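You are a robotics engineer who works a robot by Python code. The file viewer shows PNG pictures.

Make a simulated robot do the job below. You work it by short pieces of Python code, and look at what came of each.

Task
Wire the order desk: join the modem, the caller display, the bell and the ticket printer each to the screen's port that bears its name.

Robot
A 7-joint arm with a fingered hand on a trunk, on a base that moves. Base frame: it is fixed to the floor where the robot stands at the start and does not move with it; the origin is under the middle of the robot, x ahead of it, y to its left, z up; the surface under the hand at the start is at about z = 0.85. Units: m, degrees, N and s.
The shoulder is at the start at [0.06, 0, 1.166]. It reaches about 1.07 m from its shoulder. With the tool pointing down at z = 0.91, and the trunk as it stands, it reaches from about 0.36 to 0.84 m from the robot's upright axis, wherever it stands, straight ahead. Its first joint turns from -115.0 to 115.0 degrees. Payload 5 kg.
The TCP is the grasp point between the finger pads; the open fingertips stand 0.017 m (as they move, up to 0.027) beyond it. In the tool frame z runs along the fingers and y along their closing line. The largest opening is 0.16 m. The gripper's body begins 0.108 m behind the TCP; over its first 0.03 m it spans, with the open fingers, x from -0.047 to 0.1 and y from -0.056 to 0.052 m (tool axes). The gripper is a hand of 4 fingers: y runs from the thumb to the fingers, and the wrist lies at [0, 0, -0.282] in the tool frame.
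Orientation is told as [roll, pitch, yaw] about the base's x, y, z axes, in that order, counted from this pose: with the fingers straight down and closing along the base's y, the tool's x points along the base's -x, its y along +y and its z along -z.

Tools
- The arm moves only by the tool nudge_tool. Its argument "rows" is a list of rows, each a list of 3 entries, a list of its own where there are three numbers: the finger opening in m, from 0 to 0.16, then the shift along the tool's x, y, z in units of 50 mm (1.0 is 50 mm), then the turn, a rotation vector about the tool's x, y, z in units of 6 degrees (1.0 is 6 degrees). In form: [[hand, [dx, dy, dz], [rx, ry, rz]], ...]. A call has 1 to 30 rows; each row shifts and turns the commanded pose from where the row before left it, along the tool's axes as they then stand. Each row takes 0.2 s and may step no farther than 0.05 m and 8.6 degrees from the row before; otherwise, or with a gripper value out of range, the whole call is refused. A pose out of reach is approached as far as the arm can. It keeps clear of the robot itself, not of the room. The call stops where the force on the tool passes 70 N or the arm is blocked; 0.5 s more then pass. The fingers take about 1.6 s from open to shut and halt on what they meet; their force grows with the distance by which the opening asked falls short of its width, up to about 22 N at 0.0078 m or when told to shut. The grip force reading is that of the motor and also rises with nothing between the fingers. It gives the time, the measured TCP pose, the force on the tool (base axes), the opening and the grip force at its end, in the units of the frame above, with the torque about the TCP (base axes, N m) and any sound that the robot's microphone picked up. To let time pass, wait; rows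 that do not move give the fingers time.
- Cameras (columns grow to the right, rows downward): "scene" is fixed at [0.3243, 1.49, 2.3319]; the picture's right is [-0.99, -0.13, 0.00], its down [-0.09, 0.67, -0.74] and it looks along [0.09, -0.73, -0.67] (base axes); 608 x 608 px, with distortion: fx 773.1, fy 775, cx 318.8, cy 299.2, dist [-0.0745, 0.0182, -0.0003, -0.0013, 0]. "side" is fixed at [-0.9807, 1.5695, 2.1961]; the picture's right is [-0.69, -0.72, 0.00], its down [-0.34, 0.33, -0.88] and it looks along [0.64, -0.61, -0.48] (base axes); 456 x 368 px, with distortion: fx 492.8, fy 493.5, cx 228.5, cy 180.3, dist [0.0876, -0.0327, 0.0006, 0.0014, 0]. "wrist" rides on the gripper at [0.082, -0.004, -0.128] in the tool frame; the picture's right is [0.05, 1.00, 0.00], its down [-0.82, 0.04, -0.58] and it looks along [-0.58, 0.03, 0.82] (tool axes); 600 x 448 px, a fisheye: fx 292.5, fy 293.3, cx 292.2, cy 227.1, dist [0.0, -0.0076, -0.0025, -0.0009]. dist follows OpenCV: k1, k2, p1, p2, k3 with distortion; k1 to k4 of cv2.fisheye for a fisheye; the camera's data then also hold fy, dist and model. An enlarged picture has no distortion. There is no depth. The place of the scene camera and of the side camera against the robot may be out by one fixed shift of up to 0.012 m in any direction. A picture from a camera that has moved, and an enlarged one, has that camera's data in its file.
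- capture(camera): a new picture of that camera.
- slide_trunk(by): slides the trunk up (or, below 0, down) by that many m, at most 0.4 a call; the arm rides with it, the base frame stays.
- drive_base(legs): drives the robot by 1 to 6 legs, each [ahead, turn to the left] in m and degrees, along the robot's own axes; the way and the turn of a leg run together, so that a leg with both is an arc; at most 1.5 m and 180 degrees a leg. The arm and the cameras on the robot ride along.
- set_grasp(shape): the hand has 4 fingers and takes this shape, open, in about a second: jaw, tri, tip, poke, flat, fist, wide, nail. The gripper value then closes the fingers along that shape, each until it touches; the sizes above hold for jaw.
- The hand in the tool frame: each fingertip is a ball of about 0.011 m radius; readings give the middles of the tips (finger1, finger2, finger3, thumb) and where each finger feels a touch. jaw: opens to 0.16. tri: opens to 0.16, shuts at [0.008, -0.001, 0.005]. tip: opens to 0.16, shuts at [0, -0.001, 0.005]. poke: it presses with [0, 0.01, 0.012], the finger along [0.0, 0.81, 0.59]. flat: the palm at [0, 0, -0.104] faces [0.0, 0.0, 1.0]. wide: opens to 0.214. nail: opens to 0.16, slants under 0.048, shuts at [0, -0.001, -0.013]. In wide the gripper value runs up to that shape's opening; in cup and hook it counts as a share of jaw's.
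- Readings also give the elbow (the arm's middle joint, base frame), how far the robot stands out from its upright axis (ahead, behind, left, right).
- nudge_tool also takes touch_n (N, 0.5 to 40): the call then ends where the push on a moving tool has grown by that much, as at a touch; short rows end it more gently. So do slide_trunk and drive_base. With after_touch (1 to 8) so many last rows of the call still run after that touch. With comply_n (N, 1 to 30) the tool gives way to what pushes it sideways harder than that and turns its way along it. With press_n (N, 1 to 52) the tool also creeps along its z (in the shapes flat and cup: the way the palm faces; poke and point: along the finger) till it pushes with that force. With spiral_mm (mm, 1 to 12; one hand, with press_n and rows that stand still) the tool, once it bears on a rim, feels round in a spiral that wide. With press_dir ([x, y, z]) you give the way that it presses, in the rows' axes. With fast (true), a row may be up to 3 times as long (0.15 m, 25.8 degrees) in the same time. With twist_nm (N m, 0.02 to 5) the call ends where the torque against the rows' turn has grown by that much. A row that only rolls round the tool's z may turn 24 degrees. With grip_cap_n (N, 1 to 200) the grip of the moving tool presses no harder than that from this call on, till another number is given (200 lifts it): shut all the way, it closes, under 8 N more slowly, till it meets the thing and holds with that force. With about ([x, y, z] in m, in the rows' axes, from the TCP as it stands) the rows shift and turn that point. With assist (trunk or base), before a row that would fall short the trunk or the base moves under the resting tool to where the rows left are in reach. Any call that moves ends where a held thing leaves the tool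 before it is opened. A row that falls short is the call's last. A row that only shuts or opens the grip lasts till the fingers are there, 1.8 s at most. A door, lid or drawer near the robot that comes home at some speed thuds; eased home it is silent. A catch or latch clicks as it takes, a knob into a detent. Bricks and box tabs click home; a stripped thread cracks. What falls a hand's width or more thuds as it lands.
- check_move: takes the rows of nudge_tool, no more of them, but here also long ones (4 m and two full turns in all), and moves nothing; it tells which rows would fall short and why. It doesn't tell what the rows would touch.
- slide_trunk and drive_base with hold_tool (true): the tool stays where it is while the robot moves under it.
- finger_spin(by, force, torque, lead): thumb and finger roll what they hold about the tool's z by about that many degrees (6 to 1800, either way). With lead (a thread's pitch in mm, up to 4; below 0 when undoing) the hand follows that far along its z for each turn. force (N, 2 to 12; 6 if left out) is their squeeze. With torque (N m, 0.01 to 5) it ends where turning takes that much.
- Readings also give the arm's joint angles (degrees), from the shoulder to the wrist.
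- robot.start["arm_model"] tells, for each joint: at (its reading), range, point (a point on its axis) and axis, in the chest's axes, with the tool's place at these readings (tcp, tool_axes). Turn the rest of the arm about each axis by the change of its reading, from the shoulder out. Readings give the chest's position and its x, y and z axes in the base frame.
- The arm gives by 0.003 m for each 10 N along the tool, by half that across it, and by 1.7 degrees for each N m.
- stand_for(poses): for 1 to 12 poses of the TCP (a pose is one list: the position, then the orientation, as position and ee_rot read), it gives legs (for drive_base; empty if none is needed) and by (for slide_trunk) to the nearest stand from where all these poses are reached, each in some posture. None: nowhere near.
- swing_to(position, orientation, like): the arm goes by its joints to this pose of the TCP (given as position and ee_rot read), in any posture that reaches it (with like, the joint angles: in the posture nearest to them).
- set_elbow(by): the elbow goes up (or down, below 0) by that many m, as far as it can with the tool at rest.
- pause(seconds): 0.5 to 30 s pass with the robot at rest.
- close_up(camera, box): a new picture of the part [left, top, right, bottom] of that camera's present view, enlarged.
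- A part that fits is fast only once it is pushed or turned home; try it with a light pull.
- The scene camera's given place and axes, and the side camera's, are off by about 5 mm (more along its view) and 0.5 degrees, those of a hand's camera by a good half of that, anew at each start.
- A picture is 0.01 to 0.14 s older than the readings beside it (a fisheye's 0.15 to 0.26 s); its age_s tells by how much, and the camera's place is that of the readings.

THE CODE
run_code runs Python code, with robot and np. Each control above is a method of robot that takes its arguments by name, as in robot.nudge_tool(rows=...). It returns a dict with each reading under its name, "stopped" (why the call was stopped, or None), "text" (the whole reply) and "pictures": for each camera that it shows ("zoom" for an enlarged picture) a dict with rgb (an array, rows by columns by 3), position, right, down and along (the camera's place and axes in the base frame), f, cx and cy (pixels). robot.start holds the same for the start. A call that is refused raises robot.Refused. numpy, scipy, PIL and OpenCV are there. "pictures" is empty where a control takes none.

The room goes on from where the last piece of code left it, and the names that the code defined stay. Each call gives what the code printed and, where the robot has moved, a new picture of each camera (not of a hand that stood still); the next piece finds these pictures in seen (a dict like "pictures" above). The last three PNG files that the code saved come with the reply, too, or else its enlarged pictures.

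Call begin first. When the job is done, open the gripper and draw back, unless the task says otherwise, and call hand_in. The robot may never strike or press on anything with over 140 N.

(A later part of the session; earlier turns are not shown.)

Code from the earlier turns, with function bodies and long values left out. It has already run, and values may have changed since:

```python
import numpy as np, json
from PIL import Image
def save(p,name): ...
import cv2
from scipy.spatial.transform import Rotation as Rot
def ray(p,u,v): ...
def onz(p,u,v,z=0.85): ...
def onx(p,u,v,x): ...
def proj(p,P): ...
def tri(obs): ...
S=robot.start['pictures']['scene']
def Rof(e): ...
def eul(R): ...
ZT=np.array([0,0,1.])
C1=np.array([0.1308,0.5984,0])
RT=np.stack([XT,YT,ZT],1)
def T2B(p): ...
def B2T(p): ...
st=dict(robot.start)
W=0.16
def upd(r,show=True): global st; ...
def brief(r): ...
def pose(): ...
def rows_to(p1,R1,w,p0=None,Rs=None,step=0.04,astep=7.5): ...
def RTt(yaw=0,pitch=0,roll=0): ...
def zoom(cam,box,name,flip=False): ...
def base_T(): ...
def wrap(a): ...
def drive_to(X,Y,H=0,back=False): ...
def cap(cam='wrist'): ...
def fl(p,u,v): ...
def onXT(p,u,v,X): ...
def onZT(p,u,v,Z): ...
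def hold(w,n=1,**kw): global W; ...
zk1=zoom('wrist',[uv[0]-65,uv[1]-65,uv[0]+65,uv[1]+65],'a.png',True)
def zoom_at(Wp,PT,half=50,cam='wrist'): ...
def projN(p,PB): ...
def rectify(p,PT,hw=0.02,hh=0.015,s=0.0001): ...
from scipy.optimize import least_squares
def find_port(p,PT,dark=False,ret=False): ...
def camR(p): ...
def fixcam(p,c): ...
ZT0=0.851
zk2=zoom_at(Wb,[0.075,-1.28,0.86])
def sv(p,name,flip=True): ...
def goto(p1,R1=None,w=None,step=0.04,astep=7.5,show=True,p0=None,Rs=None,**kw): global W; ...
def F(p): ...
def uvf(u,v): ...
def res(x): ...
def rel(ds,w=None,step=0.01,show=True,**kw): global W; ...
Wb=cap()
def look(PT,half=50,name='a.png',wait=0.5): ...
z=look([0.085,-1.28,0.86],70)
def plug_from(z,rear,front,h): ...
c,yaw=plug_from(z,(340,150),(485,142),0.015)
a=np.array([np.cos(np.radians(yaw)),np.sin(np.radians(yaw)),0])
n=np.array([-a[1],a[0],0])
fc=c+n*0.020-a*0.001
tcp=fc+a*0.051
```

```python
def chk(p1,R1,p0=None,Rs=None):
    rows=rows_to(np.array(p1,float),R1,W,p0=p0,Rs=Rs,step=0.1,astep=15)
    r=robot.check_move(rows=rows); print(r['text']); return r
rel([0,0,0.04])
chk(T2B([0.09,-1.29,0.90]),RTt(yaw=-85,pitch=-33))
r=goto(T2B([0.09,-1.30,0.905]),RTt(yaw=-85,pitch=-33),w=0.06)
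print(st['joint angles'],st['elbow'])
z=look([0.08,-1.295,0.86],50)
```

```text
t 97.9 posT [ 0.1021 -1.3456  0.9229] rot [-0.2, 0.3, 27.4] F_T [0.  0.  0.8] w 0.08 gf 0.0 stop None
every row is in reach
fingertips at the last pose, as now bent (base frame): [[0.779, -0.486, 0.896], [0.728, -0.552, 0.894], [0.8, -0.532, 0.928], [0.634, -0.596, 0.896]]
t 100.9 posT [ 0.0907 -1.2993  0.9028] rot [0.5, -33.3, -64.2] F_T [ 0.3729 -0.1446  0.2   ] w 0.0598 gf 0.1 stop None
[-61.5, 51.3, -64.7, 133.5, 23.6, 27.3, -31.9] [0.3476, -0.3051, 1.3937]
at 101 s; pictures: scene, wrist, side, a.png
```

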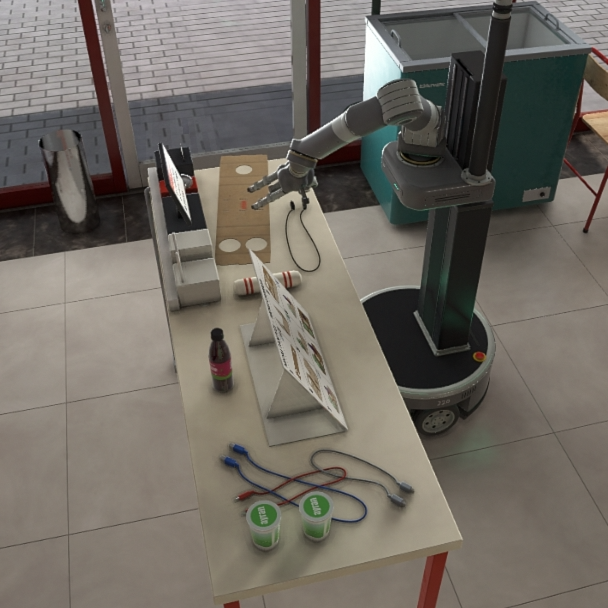

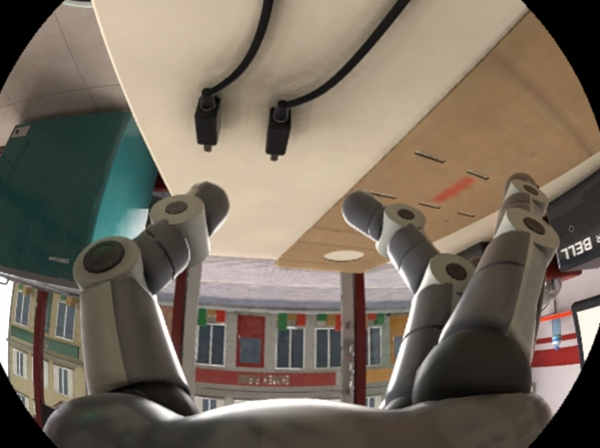

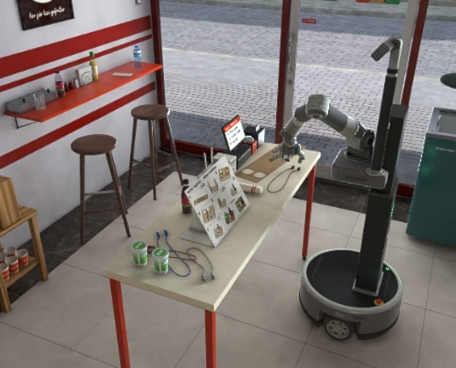

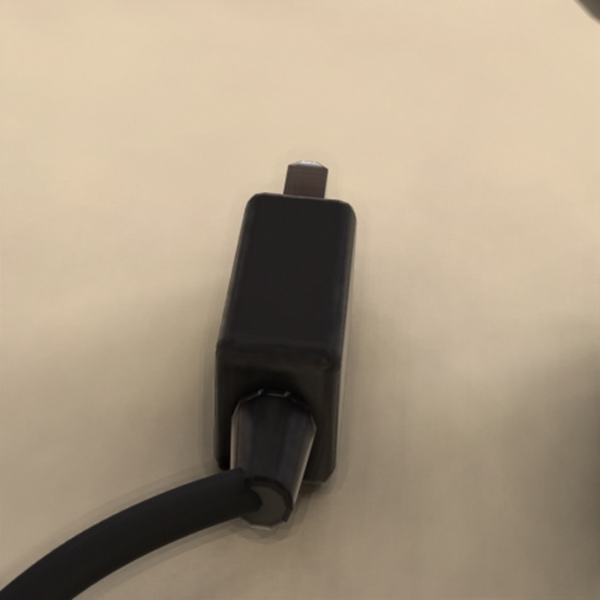

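```python
from scipy.spatial import ConvexHull
from scipy.ndimage import map_coordinates
_s=np.array([[np.cos(a)*np.cos(b),np.sin(a)*np.cos(b),np.sin(b)] for a in np.radians(np.arange(0,360,30)) for b in np.radians([-90,-60,-30,0,30,60,90])]); _s=np.unique(np.round(_s,6),axis=0)
DIM=dict(usb=dict(L=0.026,W=0.016,H=0.012,Lt=0.009,tw=0.012,th=0.0045,ch=0.0022,cw=0.0014,r=0.0015,Lr=0.009,r0=0.004,r1=0.0028))
def model(d):
    r=d['r']
    if d.get('round'):
        an=np.radians(np.arange(0,360,15)); ring=lambda x,rr:np.stack([np.full_like(an,x),rr*np.cos(an),rr*np.sin(an)],1)
        body=np.vstack([ring(0,d['W']/2-r*.6),ring(-r*.6,d['W']/2),ring(-d['L']+r*.6,d['W']/2),ring(-d['L'],d['W']/2-r*.6)])
        tip=np.vstack([ring(0,d['tw']/2),ring(d['Lt']-d['ch'],d['tw']/2),ring(d['Lt'],d['tw']/2-d['cw'])])
    else:
        body=np.vstack([np.array([x,y,z])+r*_s for x in(-r,-d['L']+r) for y in(d['W']/2-r,-d['W']/2+r) for z in(d['H']/2-r,-d['H']/2+r)])
        tip=np.array([[x,sy*(d['tw']/2-c),sz*(d['th']/2-c)] for x,c in((0,0),(d['Lt']-d['ch'],0),(d['Lt'],d['cw'])) for sy in(1,-1) for sz in(1,-1)])
    an=np.radians(np.arange(0,360,30))
    rl=np.array([[x,rr*np.cos(a),rr*np.sin(a)] for x,rr in((-d['L'],d['r0']),(-d['L']-d['Lr'],d['r1'])) for a in an])
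    return [body,tip,rl]
def Rpl(yaw,pitch,roll): return Rot.from_euler('xyz',[roll,pitch,yaw],degrees=True).as_matrix()
def toB(x,P): return C1+(x[:3]+P@Rpl(*x[3:6]).T)@RT.T
def contour(p,x,d,sp=5):
    parts=model(d); uv=[projN(p,toB(x,P)) for P in parts]; hs=[ConvexHull(u).vertices for u in uv]
    polys=[u[h].astype(np.float32) for u,h in zip(uv,hs)]; out=[]
    for k,(u,h) in enumerate(zip(uv,hs)):
        acc=0
        for i,j in zip(h,np.roll(h,-1)):
            e=u[j]-u[i]; l=np.linalg.norm(e)
            if l<1e-6: continue
            n=np.array([e[1],-e[0]])/l
            t=(sp-acc)%sp
            while t<l:
                q=u[i]+e*t/l
                if all(cv2.pointPolygonTest(polys[m],(float(q[0]),float(q[1])),True)<-2 for m in range(3) if m!=k): out.append((k,i,j,t/l,q,n))
                t+=sp
            acc=(acc+l)%sp
    return out,polys
def edges(p,x,d,rng,mask=None):
    im=p.get('_b')
    if im is None: im=cv2.GaussianBlur(np.sqrt(np.asarray(p['rgb']).astype(np.float32))*16,(0,0),1.0); p['_b']=im
    cs,_=contour(p,x,d); ts=np.arange(-rng,rng+.01,.5); out=[]
    for k,i,j,t,q,n in cs:
        if not(3<q[0]<596 and 3<q[1]<596): continue
        if mask is not None and mask[int(q[1]),int(q[0])]: continue
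        s=q+ts[:,None]*n
        v=np.stack([map_coordinates(im[...,c],[s[:,1],s[:,0]],order=1,mode='nearest') for c in range(3)],1)
        g=np.linalg.norm(v[2:]-v[:-2],axis=1); gw=g*np.exp(-.5*(ts[1:-1]/rng)**2); m=np.argmax(gw)
        if g[m]<3: continue
        out.append((k,i,j,t,q+ts[1+m]*n,n,min(1,g[m]/10)))
    return out
def eres(p,x,d,E):
    parts=model(d); P=np.array([parts[k][i]*(1-t)+parts[k][j]*t for k,i,j,t,_,_,_ in E])
    uv=projN(p,toB(x,P)); return np.array([e[6] for e in E])*np.sum((uv-np.array([e[4] for e in E]))*np.array([e[5] for e in E]),1)
def fit(p,x0,d,sig,rngs=(25,15,8,5,3,3),mask=None,dfree=(),prior=None):
    x=np.array(x0,float); d=dict(d); x0=x.copy() if prior is None else np.array(prior,float); sig=np.array(sig,float)
    for rng in rngs:
        E=edges(p,x,d,rng,mask); s=max(0.7,rng/5)
        def f(v):
            dd=dict(d); dd.update(zip(dfree,v[6:])); r=eres(p,v[:6],dd,E)/s
            return np.r_[np.sign(r)*np.sqrt(np.log1p(r*r))*0.4,(v[:6]-x0)/sig]
        so=least_squares(f,np.r_[x,[d[k] for k in dfree]],x_scale=[1e-3]*3+[3]*3+[1e-3]*len(dfree),max_nfev=15)
        x=so.x[:6]; d.update(zip(dfree,so.x[6:]))
    r=eres(p,x,d,E); print('fit',x[:3],np.round(x[3:],1),'n',len(E),'med',round(float(np.median(abs(r))),2),{k:round(d[k],4) for k in dfree})
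    return x,d
def overlay(p,xs,d,name='a.png',pts=()):
    im=np.ascontiguousarray(np.asarray(p['rgb']).astype(np.uint8)); im=(255*(im/255.)**0.75).astype(np.uint8)
    for x in xs:
        cs,polys=contour(p,x,d,sp=4)
        for c in cs: cv2.circle(im,tuple(int(round(v)) for v in c[4]),1,(0,255,0),-1)
    for q in pts:
        uv=projN(p,T2B(q)); cv2.drawMarker(im,tuple(int(round(v)) for v in uv),(255,255,0),cv2.MARKER_CROSS,14,1)
    Image.fromarray(im[::-1,::-1]).save(name)
def init_from(z,rear,front,h,roll,zt=None):
    zt=ZT0 if zt is None else zt
    a=onZT(z,*uvf(*rear),zt+h); b=onZT(z,*uvf(*front),zt+h); dd=b-a
    return np.array([b[0],b[1],zt+h/2,np.degrees(np.arctan2(dd[1],dd[0])),0,roll])
SGT=[.01,.01,.0003,20,.5,.5]
d=DIM['usb']; zf=F(z)
x=init_from(zf,(278,355),(302,197),0.016,90)
x,d1=fit(zf,x,d,SGT,dfree=('L','W','H','Lr','r0','r1')); overlay(zf,[x],d1,'a.png'); xb=x
for zz,rf,nm in [(zk1,((259,431),(440,452)),'b.png'),(zk2,((323,197),(524,213)),'c.png')]:
    q=F(zz); x=init_from(q,*rf,0.016,90); x,d2=fit(q,x,d,SGT,dfree=('L','W','H','Lt','Lr')); overlay(q,[x],d2,nm)
```

```text
fit [ 0.0819 -1.3037  0.859 ] [-90.5  -0.   90.1] n 163 med 0.48 {'L': np.float64(0.0252), 'W': np.float64(0.0151), 'H': np.float64(0.0114), 'Lr': np.float64(0.0098), 'r0': np.float64(0.0049), 'r1': np.float64(0.0027)}
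fit [ 0.0453 -1.2985  0.859 ] [-93.8  -0.1  90.1] n 139 med 0.46 {'L': np.float64(0.0231), 'W': np.float64(0.0486), 'H': np.float64(0.0056), 'Lt': np.float64(0.0105), 'Lr': np.float64(0.011)}
fit [ 0.0829 -1.302   0.8589] [-93.7  -0.   90.2] n 167 med 0.45 {'L': np.float64(0.0252), 'W': np.float64(0.0156), 'H': np.float64(0.0112), 'Lt': np.float64(0.0095), 'Lr': np.float64(0.0101)}
at 101 s; pictures: a.png, b.png, c.png
```

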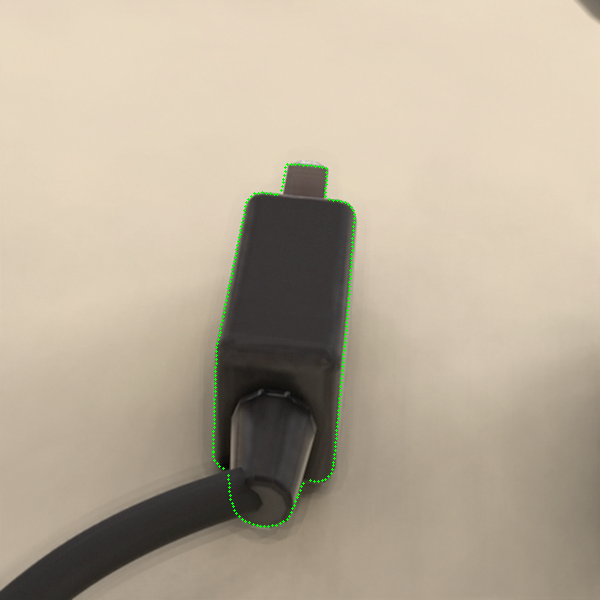

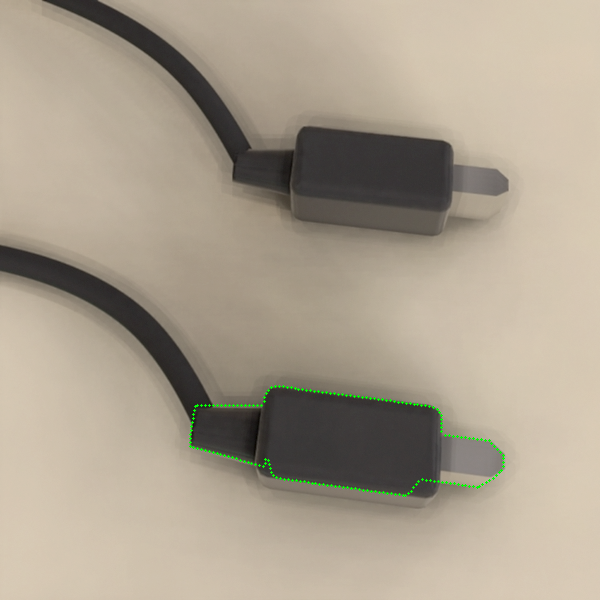

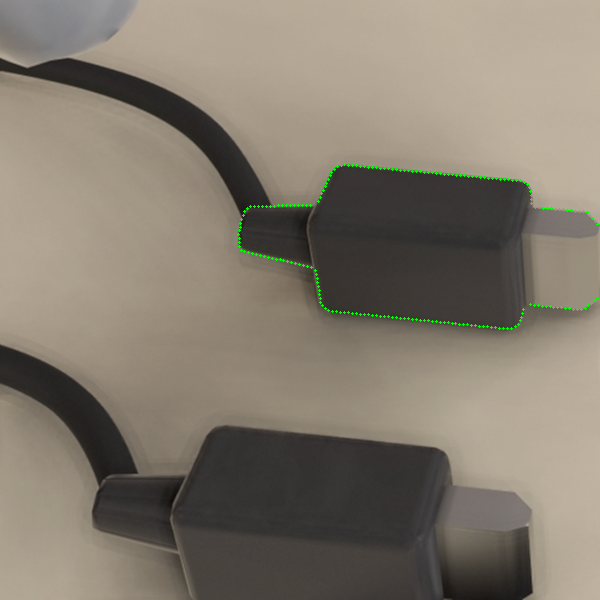

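```python
DIM['usb'].update(L=0.0255,W=0.0156,H=0.0115,Lt=0.0096,Lr=0.01,r0=0.0047,r1=0.0027)
def axes(x):
    a=np.array([np.cos(np.radians(x[3])),np.sin(np.radians(x[3])),0]); return a,np.array([-a[1],a[0],0])
def tipsT():
    p,R=pose(); return np.array([B2T(p+R@np.array(t)) for t in st['fingertips']])
Rg=RTt(yaw=xb[3]+8,pitch=-25)
goto(T2B([0.075,-1.29,0.90]),Rg,w=0.01); hold(0.01,2); print(st['width'],st['fingertips'])
a,n=axes(xb)
fc=xb[:3]-a*0.016+n*0.001; fc[2]=ZT0+0.016+0.011+0.005
f2=np.array([0,0.0152,0.0055])
goto(T2B(fc)-Rg@f2,Rg,step=0.01)
z=look(xb[:3]-a*0.012+ZT*0.008,50); zf=F(z)
x,_=fit(zf,xb,DIM['usb'],SGT,rngs=(12,8,5,3)); overlay(zf,[x],DIM['usb'],'a.png',pts=tipsT())
print(tipsT())
```

```text
t 102.2 posT [ 0.0737 -1.2898  0.9024] rot [-0.1, -25.1, -61.7] F_T [-1.2007 -0.6069  0.2   ] w 0.0194 gf 8.5 stop None
0.01 [[0.0304, 0.1226, -0.0128], [0.0004, 0.0134, 0.006], [-0.0312, 0.1233, -0.0138], [-0.0005, -0.0173, 0.0037]]
t 104.2 posT [ 0.0682 -1.2854  0.8865] rot [0.1, -24.6, -61.5] F_T [-0.0723 -0.1865  0.    ] w 0.0106 gf 0.0 stop None
fit [ 0.0815 -1.3044  0.859 ] [-91.1  -0.1  89.7] n 124 med 0.45 {}
[[ 0.1877 -1.2367  0.8879]
 [ 0.0837 -1.2855  0.8821]
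 [ 0.1935 -1.2908  0.9114]
 [ 0.0511 -1.2891  0.8829]]
at 105 s; pictures: scene, wrist, side, a.png
```

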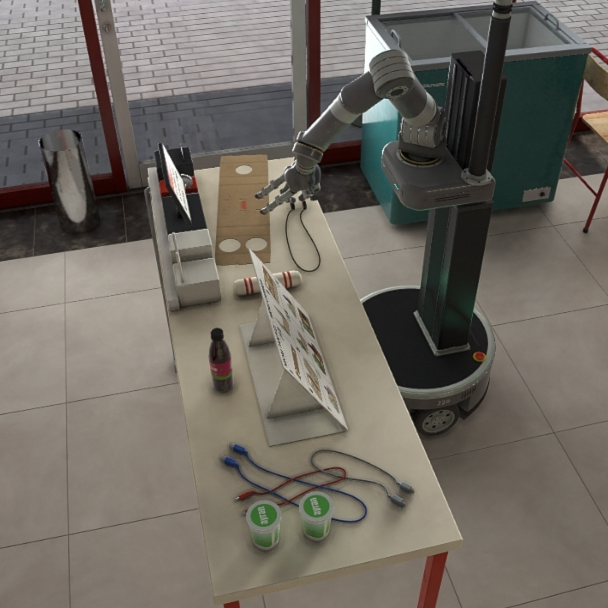

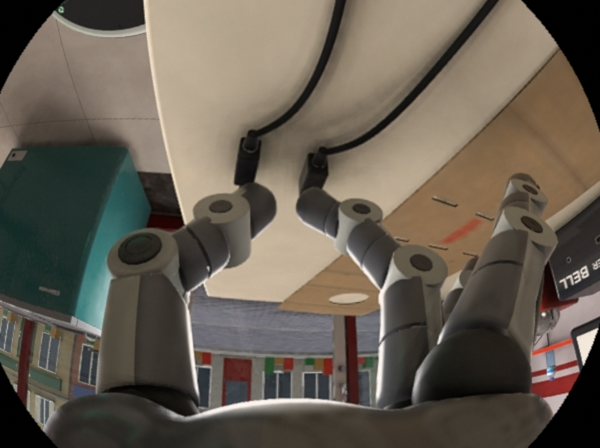

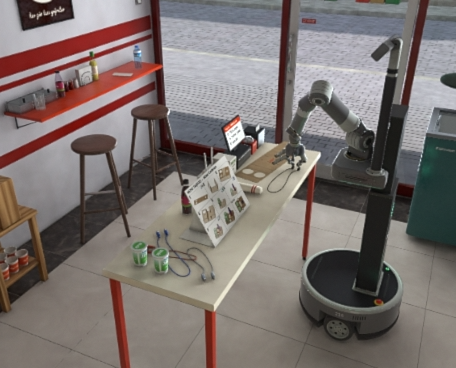

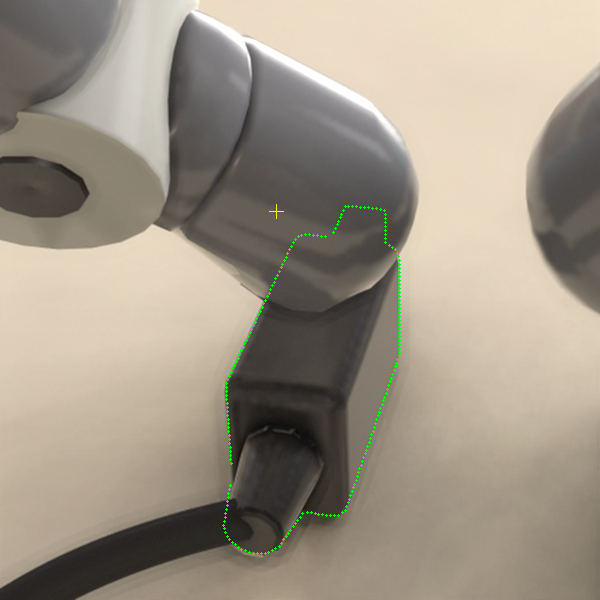

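```python
rel([-0.001,-0.001,0])
r=rel([0,0,-0.008],step=0.0005,touch_n=2); print(r.get('touch'),tipsT()[1])
def fm():
    r=upd(robot.pause(seconds=0.8),False); f=RT.T@np.array(r['contact_force']); print('   F',np.round(f,1),'touch',r.get('touch'),'w',r['width'],'f2',tipsT()[1]); return f
fm()
rel([0,0,-0.0005]); fm()
ims=[]
def snap(PT,half=50):
    Wb=cap(); z=zoom_at(Wb,PT,half); ims.append(cv2.resize(np.asarray(z['rgb']).astype(np.uint8)[::-1,::-1],(400,400),interpolation=cv2.INTER_AREA)); return z
def sheet(name='a.png'):
    global ims
    im=np.hstack(ims); Image.fromarray((255*(im/255.)**0.75).astype(np.uint8)).save(name); ims=[]
pc=xb[:3]-a*0.012+n*0.005
snap(pc,60)
rel([n*0.003+ZT*0.0009,n*0.003+ZT*0.0007],step=0.001); fm(); snap(pc,60)
rel([n*0.003+ZT*0.0005,n*0.003+ZT*0.0002],step=0.001); fm(); snap(pc,60)
sheet()
```

```text
t 105.4 posT [ 0.0661 -1.2887  0.8873] rot [0.3, -24.5, -61.4] F_T [ 0.2074 -0.295  -0.2   ] w 0.0106 gf 0.0 stop None
t 106.5 posT [ 0.0681 -1.2872  0.8858] rot [0.2, -24.6, -61.4] F_T [-0.6679 -0.0627  1.4   ] w 0.0106 gf 0.1 stop stopped in row 3: the force on the tool changed by as much as was asked; the commanded pose now lies on the row's line, as far along as the tool got
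[None, None, None, [0.0085, -0.0203, 0.0191]] [ 0.0834 -1.2874  0.8813]
   F [-0.4  0.1  1.6] touch [None, None, None, [0.0077, -0.0204, 0.0193]] w 0.0096 f2 [ 0.0834 -1.2873  0.8815]
t 107.6 posT [ 0.0681 -1.2872  0.886 ] rot [0.2, -24.6, -61.4] F_T [0.4549 0.8962 2.2   ] w 0.0099 gf 0.1 stop None
   F [0.7 0.2 1.1] touch [None, None, None, [0.0081, -0.0198, 0.0186]] w 0.0105 f2 [ 0.0835 -1.2875  0.8813]
t 110.2 posT [ 0.0727 -1.2878  0.8863] rot [0.3, -24.5, -61.4] F_T [-0.0876 -0.5023  0.3   ] w 0.0087 gf 0.1 stop None
   F [0.1 0.4 0.1] touch None w 0.0087 f2 [ 0.0879 -1.2881  0.8819]
t 113.1 posT [ 0.0792 -1.2871  0.8872] rot [0.2, -24.6, -61.4] F_T [-0.8182  0.1028  0.1   ] w 0.0087 gf 0.0 stop None
   F [ 0.2 -0.6 -0.9] touch None w 0.0087 f2 [ 0.0948 -1.2866  0.8831]
at 114 s; pictures: scene, wrist, side, a.png
```

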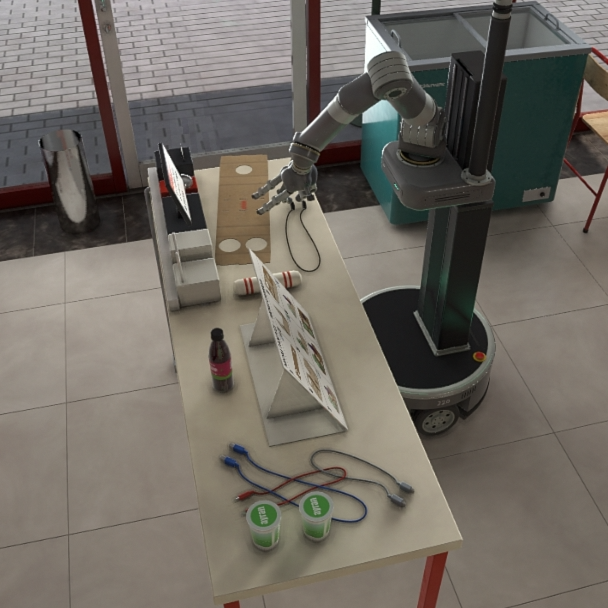

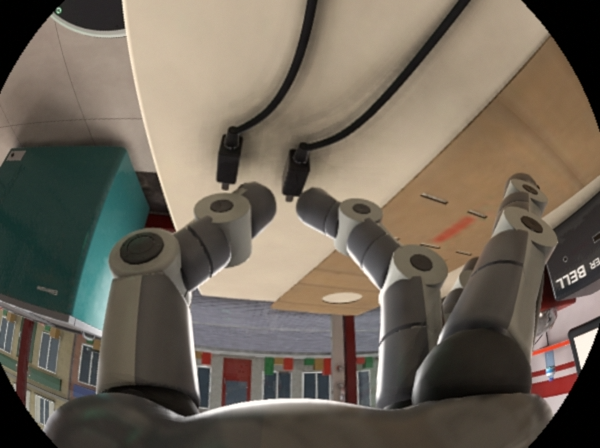

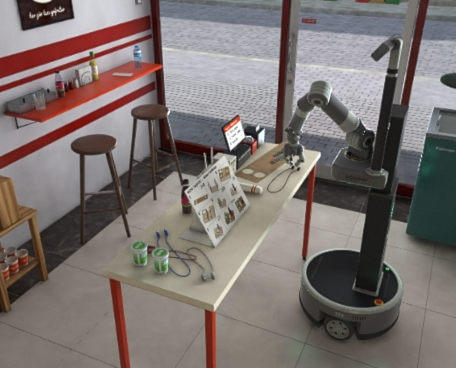

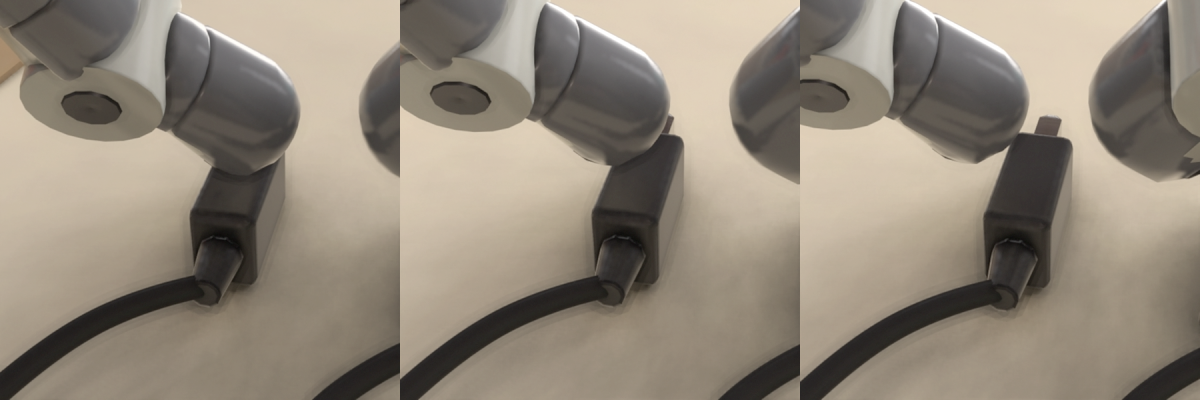

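```python
rel([0,0,0.006])
Rg=RTt(yaw=xb[3]+8,pitch=-20,roll=-9)
fc=xb[:3]-a*0.016+n*0.0005; fc[2]=ZT0+0.016+0.011+0.006
goto(T2B(fc)-Rg@f2,Rg,step=0.01); print(tipsT())
r=rel([0,0,-0.009],step=0.0005,touch_n=2); print(r.get('touch'),tipsT()[1])
fm()
rel([0,0,-0.0005]); fm()
snap(pc,60)
rel([n*0.003+ZT*0.0009,n*0.003+ZT*0.0007],step=0.001); fm(); snap(pc,60)
rel([n*0.003+ZT*0.0005,n*0.003+ZT*0.0002],step=0.001); fm(); snap(pc,60)
sheet()
```

```text
t 114.5 posT [ 0.0789 -1.2883  0.895 ] rot [0.0, -24.6, -61.4] F_T [ 0.1141 -0.2588  0.6   ] w 0.0087 gf 0.0 stop None
t 115.2 posT [ 0.0685 -1.287   0.8904] rot [-9.1, -20.2, -60.8] F_T [ 0.0571 -0.1294 -0.5   ] w 0.0087 gf 0.1 stop None
[[ 0.189  -1.2439  0.8754]
 [ 0.0829 -1.2876  0.8836]
 [ 0.1954 -1.2996  0.8948]
 [ 0.0505 -1.2906  0.8872]]
t 117.8 posT [ 0.0679 -1.286   0.8867] rot [-9.0, -20.2, -60.9] F_T [ 0.3729 -0.1446  2.5   ] w 0.0086 gf 0.0 stop stopped in row 10: the force on the tool changed by as much as was asked; the commanded pose now lies on the row's line, as far along as the tool got
[None, [0.0062, 0.0123, 0.0181], None, None] [ 0.0823 -1.2867  0.8799]
   F [-0.6 -0.6  1.7] touch [None, [0.0057, 0.0132, 0.018], None, None] w 0.0086 f2 [ 0.0822 -1.2866  0.88  ]
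t 119.2 posT [ 0.068  -1.2859  0.8868] rot [-8.9, -20.2, -60.9] F_T [-0.5176 -0.2283  3.6   ] w 0.0083 gf 0.1 stop None
   F [-1.1 -0.4  2.9] touch [None, [0.0054, 0.0131, 0.0172], None, None] w 0.0087 f2 [ 0.0822 -1.2865  0.88  ]
t 122.0 posT [ 0.0739 -1.2862  0.8883] rot [-9.0, -20.1, -60.9] F_T [-0.5023  0.0876  0.5   ] w 0.0087 gf 0.0 stop None
   F [-0.1  0.1  2.1] touch [None, [0.007, 0.0138, 0.0198], None, None] w 0.0081 f2 [ 0.0893 -1.2873  0.8787]
t 124.7 posT [ 0.08  -1.287  0.888] rot [-9.0, -20.2, -60.9] F_T [ 0.7193  0.4718 -0.3   ] w 0.0099 gf 0.0 stop None
   F [-0.5  0.8  0. ] touch None w 0.0099 f2 [ 0.0954 -1.2881  0.8801]
at 125 s; pictures: scene, wrist, side, a.png
```

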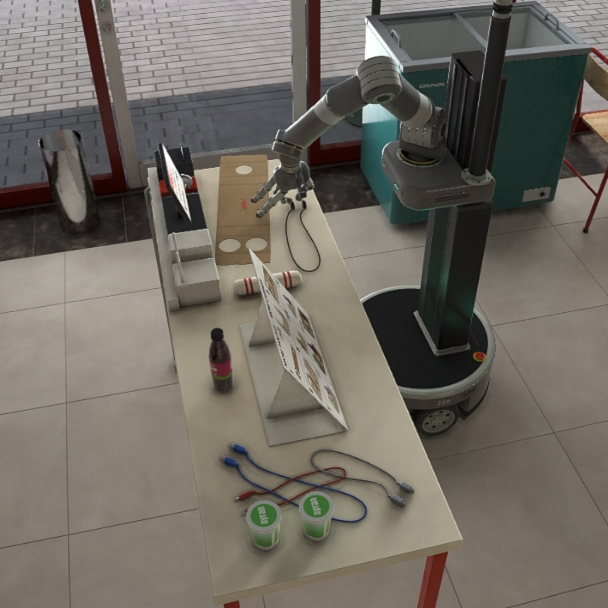

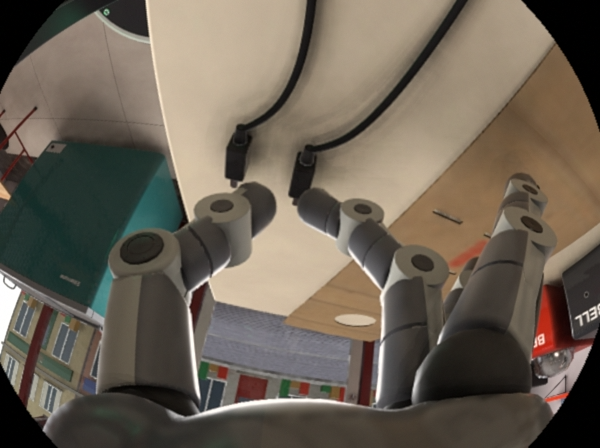

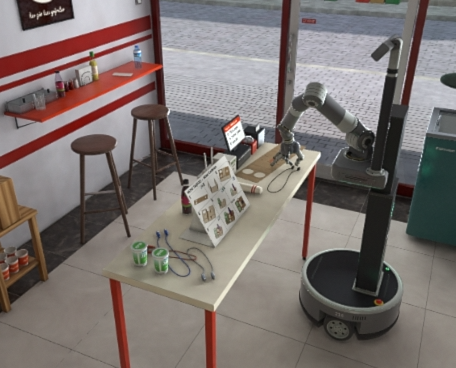

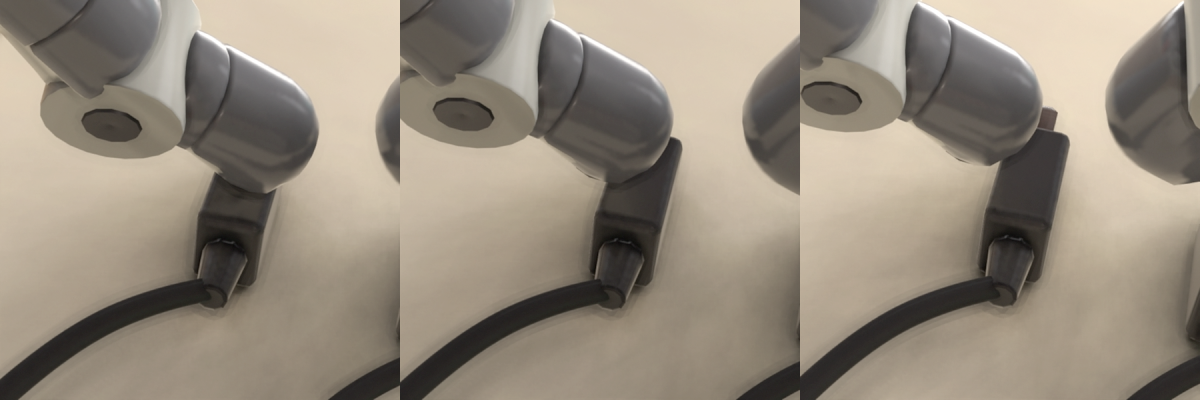

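```python
rel([0,0,0.012])
Rg=RTt(yaw=xb[3],pitch=-12)
pc=xb[:3]-a*0.014
goto(T2B([pc[0],pc[1],0.895]),Rg,w=0.024,step=0.01); hold(0.024,2)
z=look(pc,50); zf=F(z)
x,_=fit(zf,xb,DIM['usb'],SGT,rngs=(20,12,8,5,3)); overlay(zf,[x],DIM['usb'],'a.png',pts=tipsT()); xb=x
a,n=axes(xb); pc=xb[:3]-a*0.013+n*0.001
goto(T2B([pc[0],pc[1],0.876]),Rg,step=0.005)
r=rel([0,0,-0.009],step=0.0006,touch_n=2); print(r.get('touch'),tipsT())
rel([0,0,0.001])
snap(pc)
r=hold(0.0,3,grip_cap_n=10); brief(r); print(r.get('touch'),r['fingertips']); snap(pc)
r=rel([0,0,0.03],step=0.005); print(r.get('touch')); robot.pause(seconds=0.5); snap(pc+ZT*0.03)
sheet('b.png')
```

```text
t 126.2 posT [ 0.0785 -1.2864  0.9006] rot [-8.9, -20.1, -60.9] F_T [ 0.5441 -0.5328  0.8   ] w 0.0099 gf 0.0 stop None
t 127.0 posT [ 0.0824 -1.2873  0.8958] rot [-0.2, -12.0, -69.5] F_T [ 0.2435 -0.2017  0.1   ] w 0.0249 gf 0.1 stop None
fit [ 0.0815 -1.3043  0.8589] [-90.8   0.5  89.8] n 178 med 0.52 {}
t 129.4 posT [ 0.0838 -1.2929  0.8752] rot [0.2, -12.2, -69.1] F_T [ 0.7668 -0.5119 -0.3   ] w 0.0249 gf 0.0 stop None
t 132.1 posT [ 0.0843 -1.2949  0.8701] rot [0.2, -12.2, -69.1] F_T [ 0.6888 -0.1599 -0.2   ] w 0.0254 gf 0.0 stop stopped in row 11: the force on the tool changed by as much as was asked; the commanded pose now lies on the row's line, as far along as the tool got
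[None, None, None, [0.0054, -0.03, 0.0142]] [[ 0.2089 -1.2636  0.8787]
 [ 0.1066 -1.2961  0.8645]
 [ 0.2074 -1.3218  0.8899]
 [ 0.0607 -1.2953  0.8655]]
t 132.6 posT [ 0.0827 -1.2938  0.8702] rot [0.2, -12.1, -69.1] F_T [-1.1855 -0.291   0.6   ] w 0.024 gf 0.0 stop None
t 134.6 posT [ 0.0828 -1.294   0.8701] rot [0.2, -12.2, -69.1] F_T [ 0.2797 -0.1085  0.4   ] w 0.0093 gf 9.5 stop None
[None, [0.0003, 0.0074, 0.0057], None, [0.0003, -0.0053, 0.0041]] [[0.0305, 0.1053, 0.0006], [0.0002, 0.0153, 0.0064], [-0.0301, 0.1043, -0.0002], [-0.0002, -0.0151, 0.0037]]
t 136.2 posT [ 0.0824 -1.2943  0.9005] rot [0.2, -12.1, -69.1] F_T [-1.1493 -0.1978  0.6   ] w 0.0092 gf 10.0 stop None
[None, [-0.0002, 0.0063, 0.0044], None, [-0.0005, -0.0058, 0.004]]
at 137 s; pictures: scene, wrist, side, a.png, b.png
```

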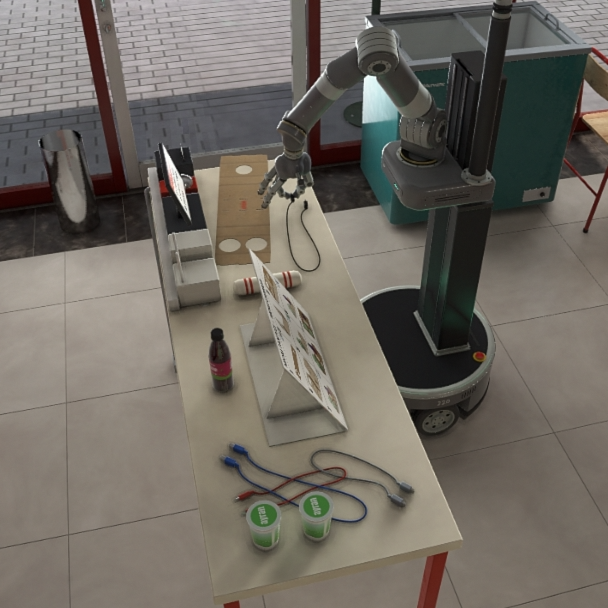

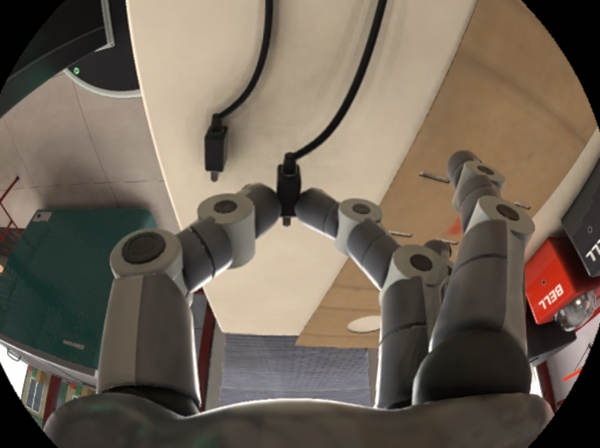

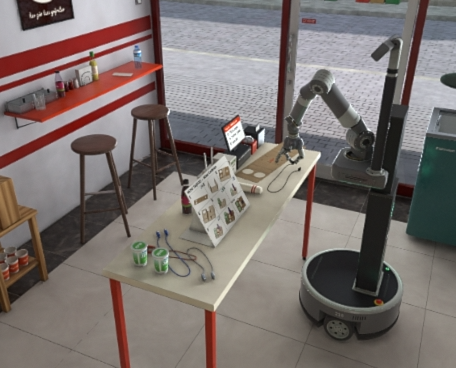

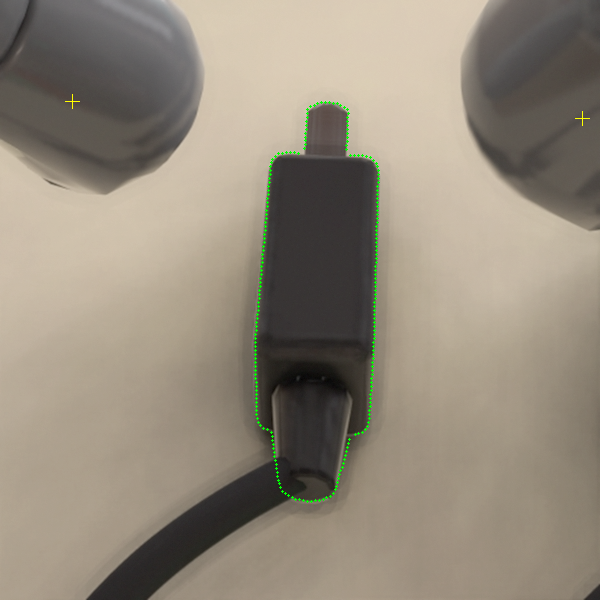

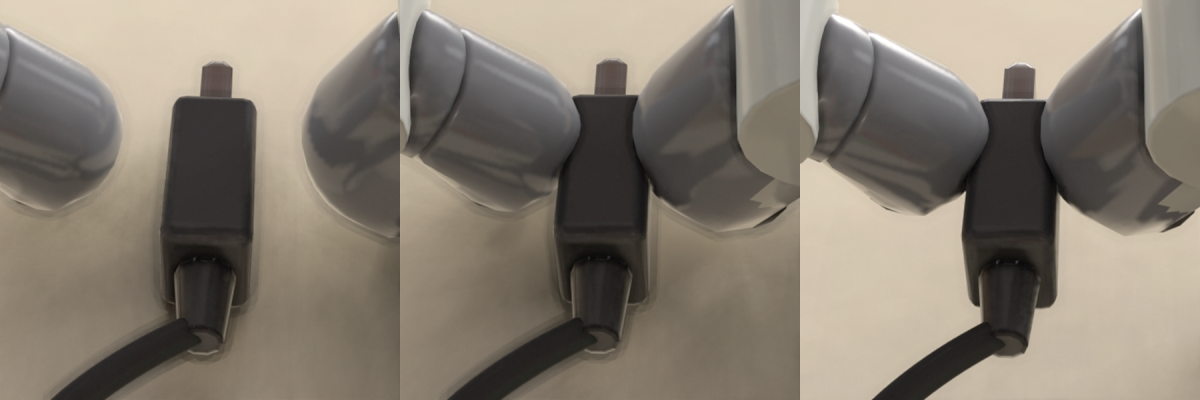

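```python
def rot_about(R,axisT,deg): return Rot.from_rotvec(np.radians(deg)*(RT@np.array(axisT,float))).as_matrix()@R
r=goto(T2B([0.17,-1.30,0.92]),RTt(yaw=0,pitch=-12),step=0.02,astep=5)
def big(cam,box):
    p=robot.close_up(camera=cam,box=box)['pictures']['zoom']; ims.append(cv2.resize(np.asarray(p['rgb']).astype(np.uint8),(500,500),interpolation=cv2.INTER_AREA)); return p
robot.pause(seconds=0.5); big('side',[245,135,315,205])
Ra=RTt(yaw=0,pitch=-12)
r=goto(T2B([0.17,-1.30,0.93]),rot_about(Ra,[1,0,0],65),step=0.02,astep=5); print(st['joint angles'])
robot.pause(seconds=0.5); big('side',[245,135,315,205]); big('scene',[235,165,345,275])
sheet()
```

```text
t 141.1 posT [ 0.1694 -1.3018  0.9207] rot [0.2, -11.7, 21.0] F_T [-0.6526  0.2531  0.    ] w 0.0092 gf 10.0 stop None
t 144.6 posT [ 0.1719 -1.2982  0.93  ] rot [65.5, -5.3, 10.7] F_T [ 0.565  -0.7555  0.    ] w 0.0092 gf 10.0 stop None
[70.4, 60.5, 37.2, 98.6, 4.8, 77.4, -162.8]
at 145 s; pictures: scene, wrist, side, a.png
```

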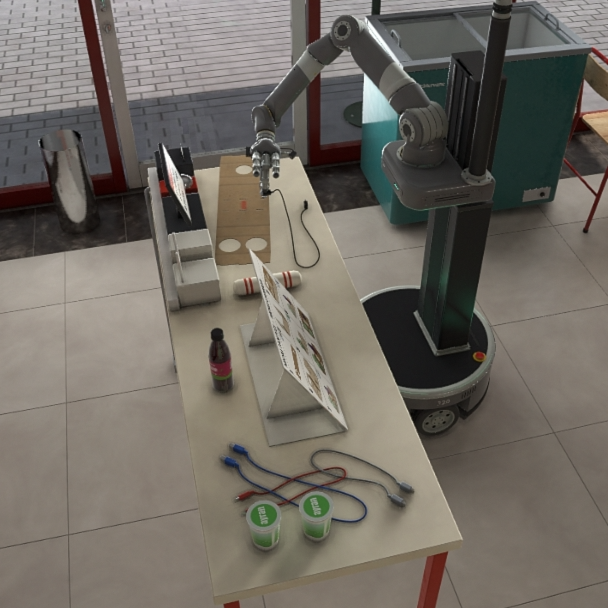

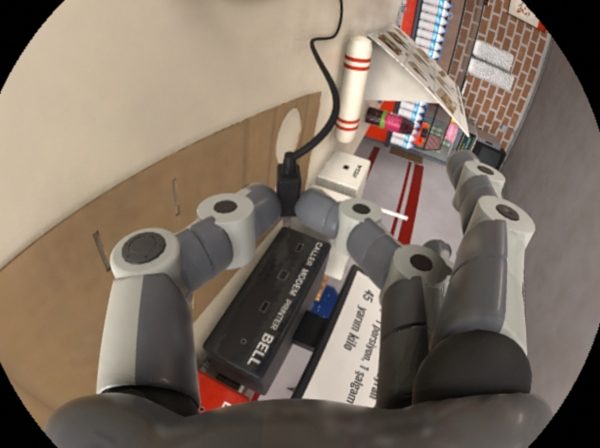

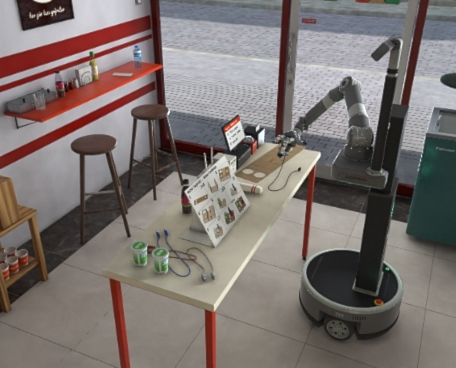

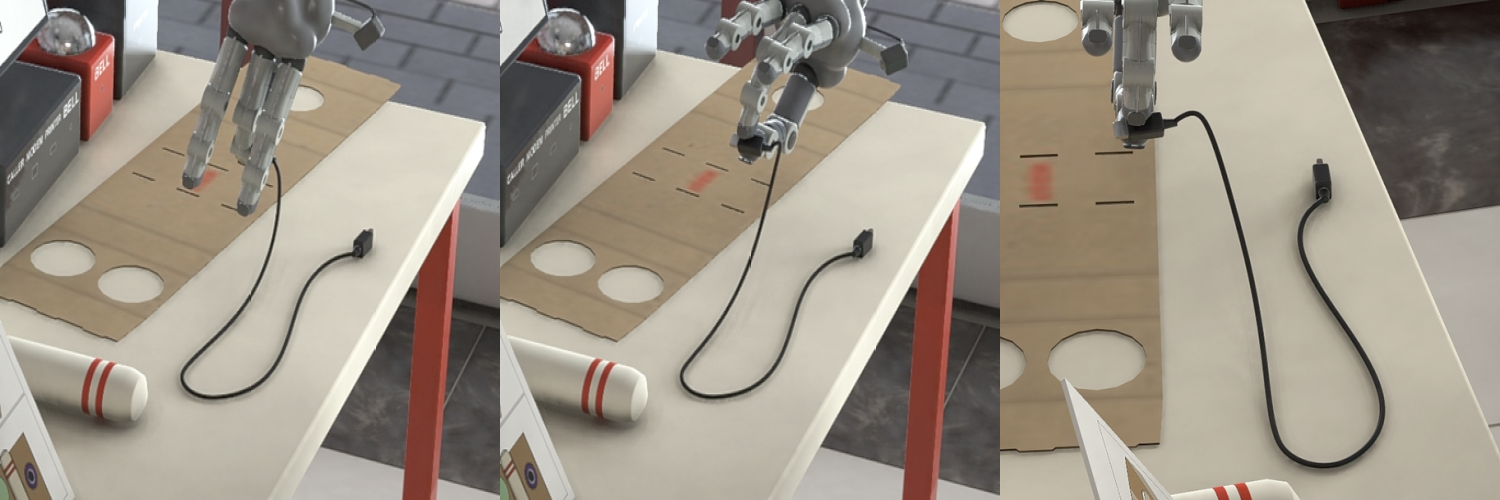

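```python
for n_,uv in dict(fz1=(390,228),fz2=(556,203),chair=(585,232)).items(): print(n_,B2T(onz(S,*uv,0.0)))
r=goto(T2B([0.17,-1.30,0.92]),Ra,step=0.02,astep=6)
r=goto(T2B([0.115,-1.30,0.885]),RTt(yaw=-92,pitch=-12),step=0.02,astep=6)
r=rel([0,0,-0.016],step=0.001,touch_n=2); print(r.get('touch'))
hold(0.026,2); rel([0,0,0.03])
goto(T2B([0.046,-1.29,0.90]),RTt(yaw=-95,pitch=-12),w=0.03)
z=look([0.05,-1.285,0.86],50); zf=F(z)
x,_=fit(zf,[0.046,-1.299,0.859,-93,0,90],DIM['usb'],SGT,rngs=(40,25,15,8,5,3)); overlay(zf,[x],DIM['usb'],'a.png',pts=tipsT()); xb=x
```

```text
fz1 [-0.5786 -2.1444  0.    ]
fz2 [-1.4921 -2.1455  0.    ]
chair [-1.5203 -1.8835  0.    ]
t 147.8 posT [ 0.1692 -1.3029  0.9197] rot [0.0, -12.0, 21.1] F_T [-0.9267 -0.1769 -0.1   ] w 0.008 gf 10.4 stop None
t 151.4 posT [ 0.1152 -1.298   0.8858] rot [0.1, -12.0, -71.1] F_T [-0.5481 -0.86    0.    ] w 0.008 gf 9.9 stop None
t 155.0 posT [ 0.1143 -1.2973  0.8724] rot [0.2, -11.9, -71.0] F_T [0.7402 0.2492 0.5   ] w 0.0081 gf 9.5 stop stopped in row 16: the force on the tool changed by as much as was asked; the commanded pose now lies on the row's line, as far along as the tool got
[[0.0324, 0.0941, 0.0144], [-0.0003, 0.0057, 0.0061], None, [-0.0002, -0.0043, 0.0044]]
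t 157.7 posT [ 0.1145 -1.2961  0.9018] rot [0.2, -12.0, -70.9] F_T [ 0.1141 -0.2588  0.3   ] w 0.0259 gf 0.0 stop None
t 158.6 posT [ 0.0488 -1.2902  0.9004] rot [-0.2, -11.9, -73.8] F_T [-0.1237 -0.5956 -0.4   ] w 0.0286 gf 0.0 stop None
fit [ 0.049  -1.2964  0.859 ] [-95.6  -0.   89.7] n 62 med 0.74 {}
at 159 s; pictures: scene, wrist, side, a.png
```

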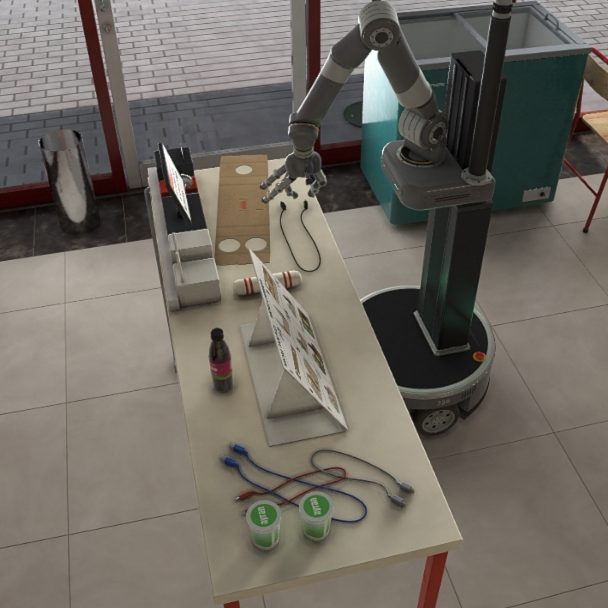

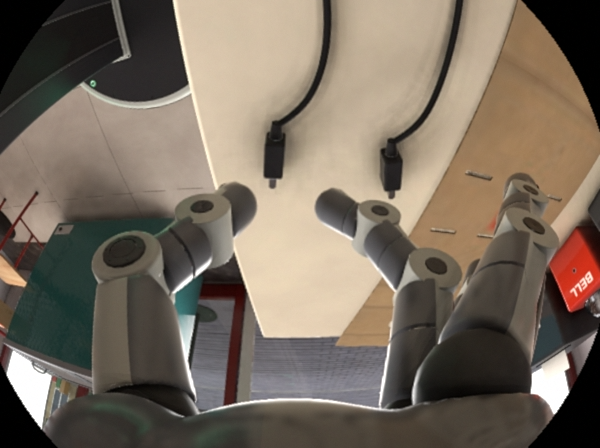

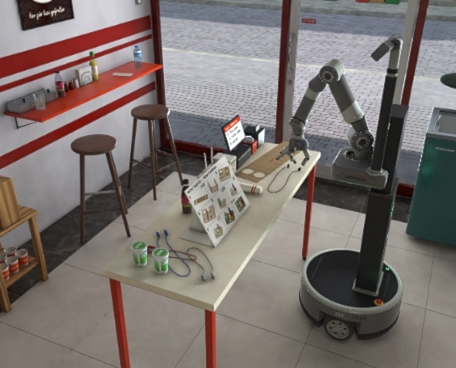

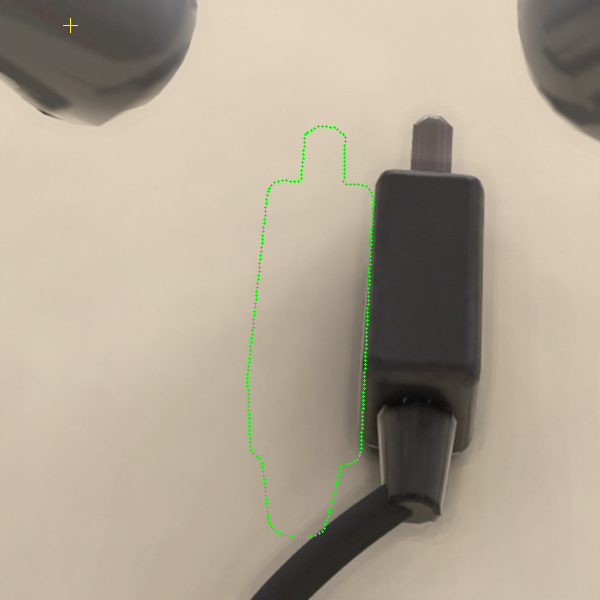

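```python
Wc=F(seen['wrist'])
for uv in [(177,10),(189,85),(214,178),(243,270)]: print('edge',onZT(Wc,*uv,ZT0))
x=init_from(zf,(424,372),(431,174),0.0156,90)
x,_=fit(zf,x,DIM['usb'],SGT,rngs=(12,8,5,3)); xb=x
def tpinch(x,back=0.013,pitch=-5,w=0.024,cap_n=8,dyaw=0):
    a,n=axes(x); pc=x[:3]-a*back+n*0.0003
    Rg=RTt(yaw=x[3]+dyaw,pitch=pitch)
    tc=T2B([pc[0],pc[1],0.865])-Rg@np.array([0,0,0.005])
    goto(tc+ZT*0.02,Rg,w=w,step=0.02,show=False); hold(w,1)
    goto(tc+ZT*0.007,Rg,step=0.005,show=False)
    r=rel([0,0,-0.011],step=0.0007,touch_n=2); print(r.get('touch'))
    rel([0,0,0.0008],show=False)
    r=hold(0.0,3,grip_cap_n=cap_n); brief(r); print(r.get('touch')); return r
tpinch(xb)
rel([0,0,0.004])
r=goto(T2B([-0.03,-1.27,0.872]),RTt(yaw=-120,pitch=-5),step=0.01,astep=4); print(st['joint angles'])
z=look([-0.02,-1.26,0.86],90)
```

```text
edge [-0.0071 -1.1918  0.851 ]
edge [-0.0081 -1.2371  0.851 ]
edge [-0.006  -1.3058  0.851 ]
edge [-0.003  -1.4161  0.851 ]
fit [ 0.0368 -1.2974  0.859 ] [-97.    0.1  89.9] n 180 med 0.58 {}
t 164.6 posT [ 0.0386 -1.2854  0.8697] rot [0.1, -5.2, -76.0] F_T [0.1446 0.3729 0.1   ] w 0.0245 gf 0.1 stop stopped in row 14: the force on the tool changed by as much as was asked; the commanded pose now lies on the row's line, as far along as the tool got
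[None, None, None, [0.0078, -0.0277, 0.0182]]
t 166.8 posT [ 0.0384 -1.2854  0.87  ] rot [0.1, -5.2, -76.0] F_T [ 0.2644 -0.4243 -0.3   ] w 0.0089 gf 7.9 stop None
[None, [0.0001, 0.0058, 0.0058], None, [0.0007, -0.0055, 0.0042]]
t 167.4 posT [ 0.0378 -1.2859  0.8731] rot [0.2, -5.2, -76.0] F_T [0.4814 0.135  0.3   ] w 0.0089 gf 8.0 stop None
t 169.0 posT [-0.0242 -1.2689  0.8733] rot [-0.3, -4.8, -97.1] F_T [1.2256 1.7771 3.5   ] w 0.0089 gf 7.9 stop None
  !! MISS 0.006 1.7 chest axes: [[0.9278, 0.373, -0.0001], [-0.373, 0.9278, -0.0003], [0.0, 0.0003, 1.0]] [-16.9, 20.6, -32.4, 146.8, 15.3, 21.1, -10.0]
[-16.9, 20.6, -32.4, 146.8, 15.3, 21.1, -10.0]
at 170 s; pictures: scene, wrist, side, a.png
```

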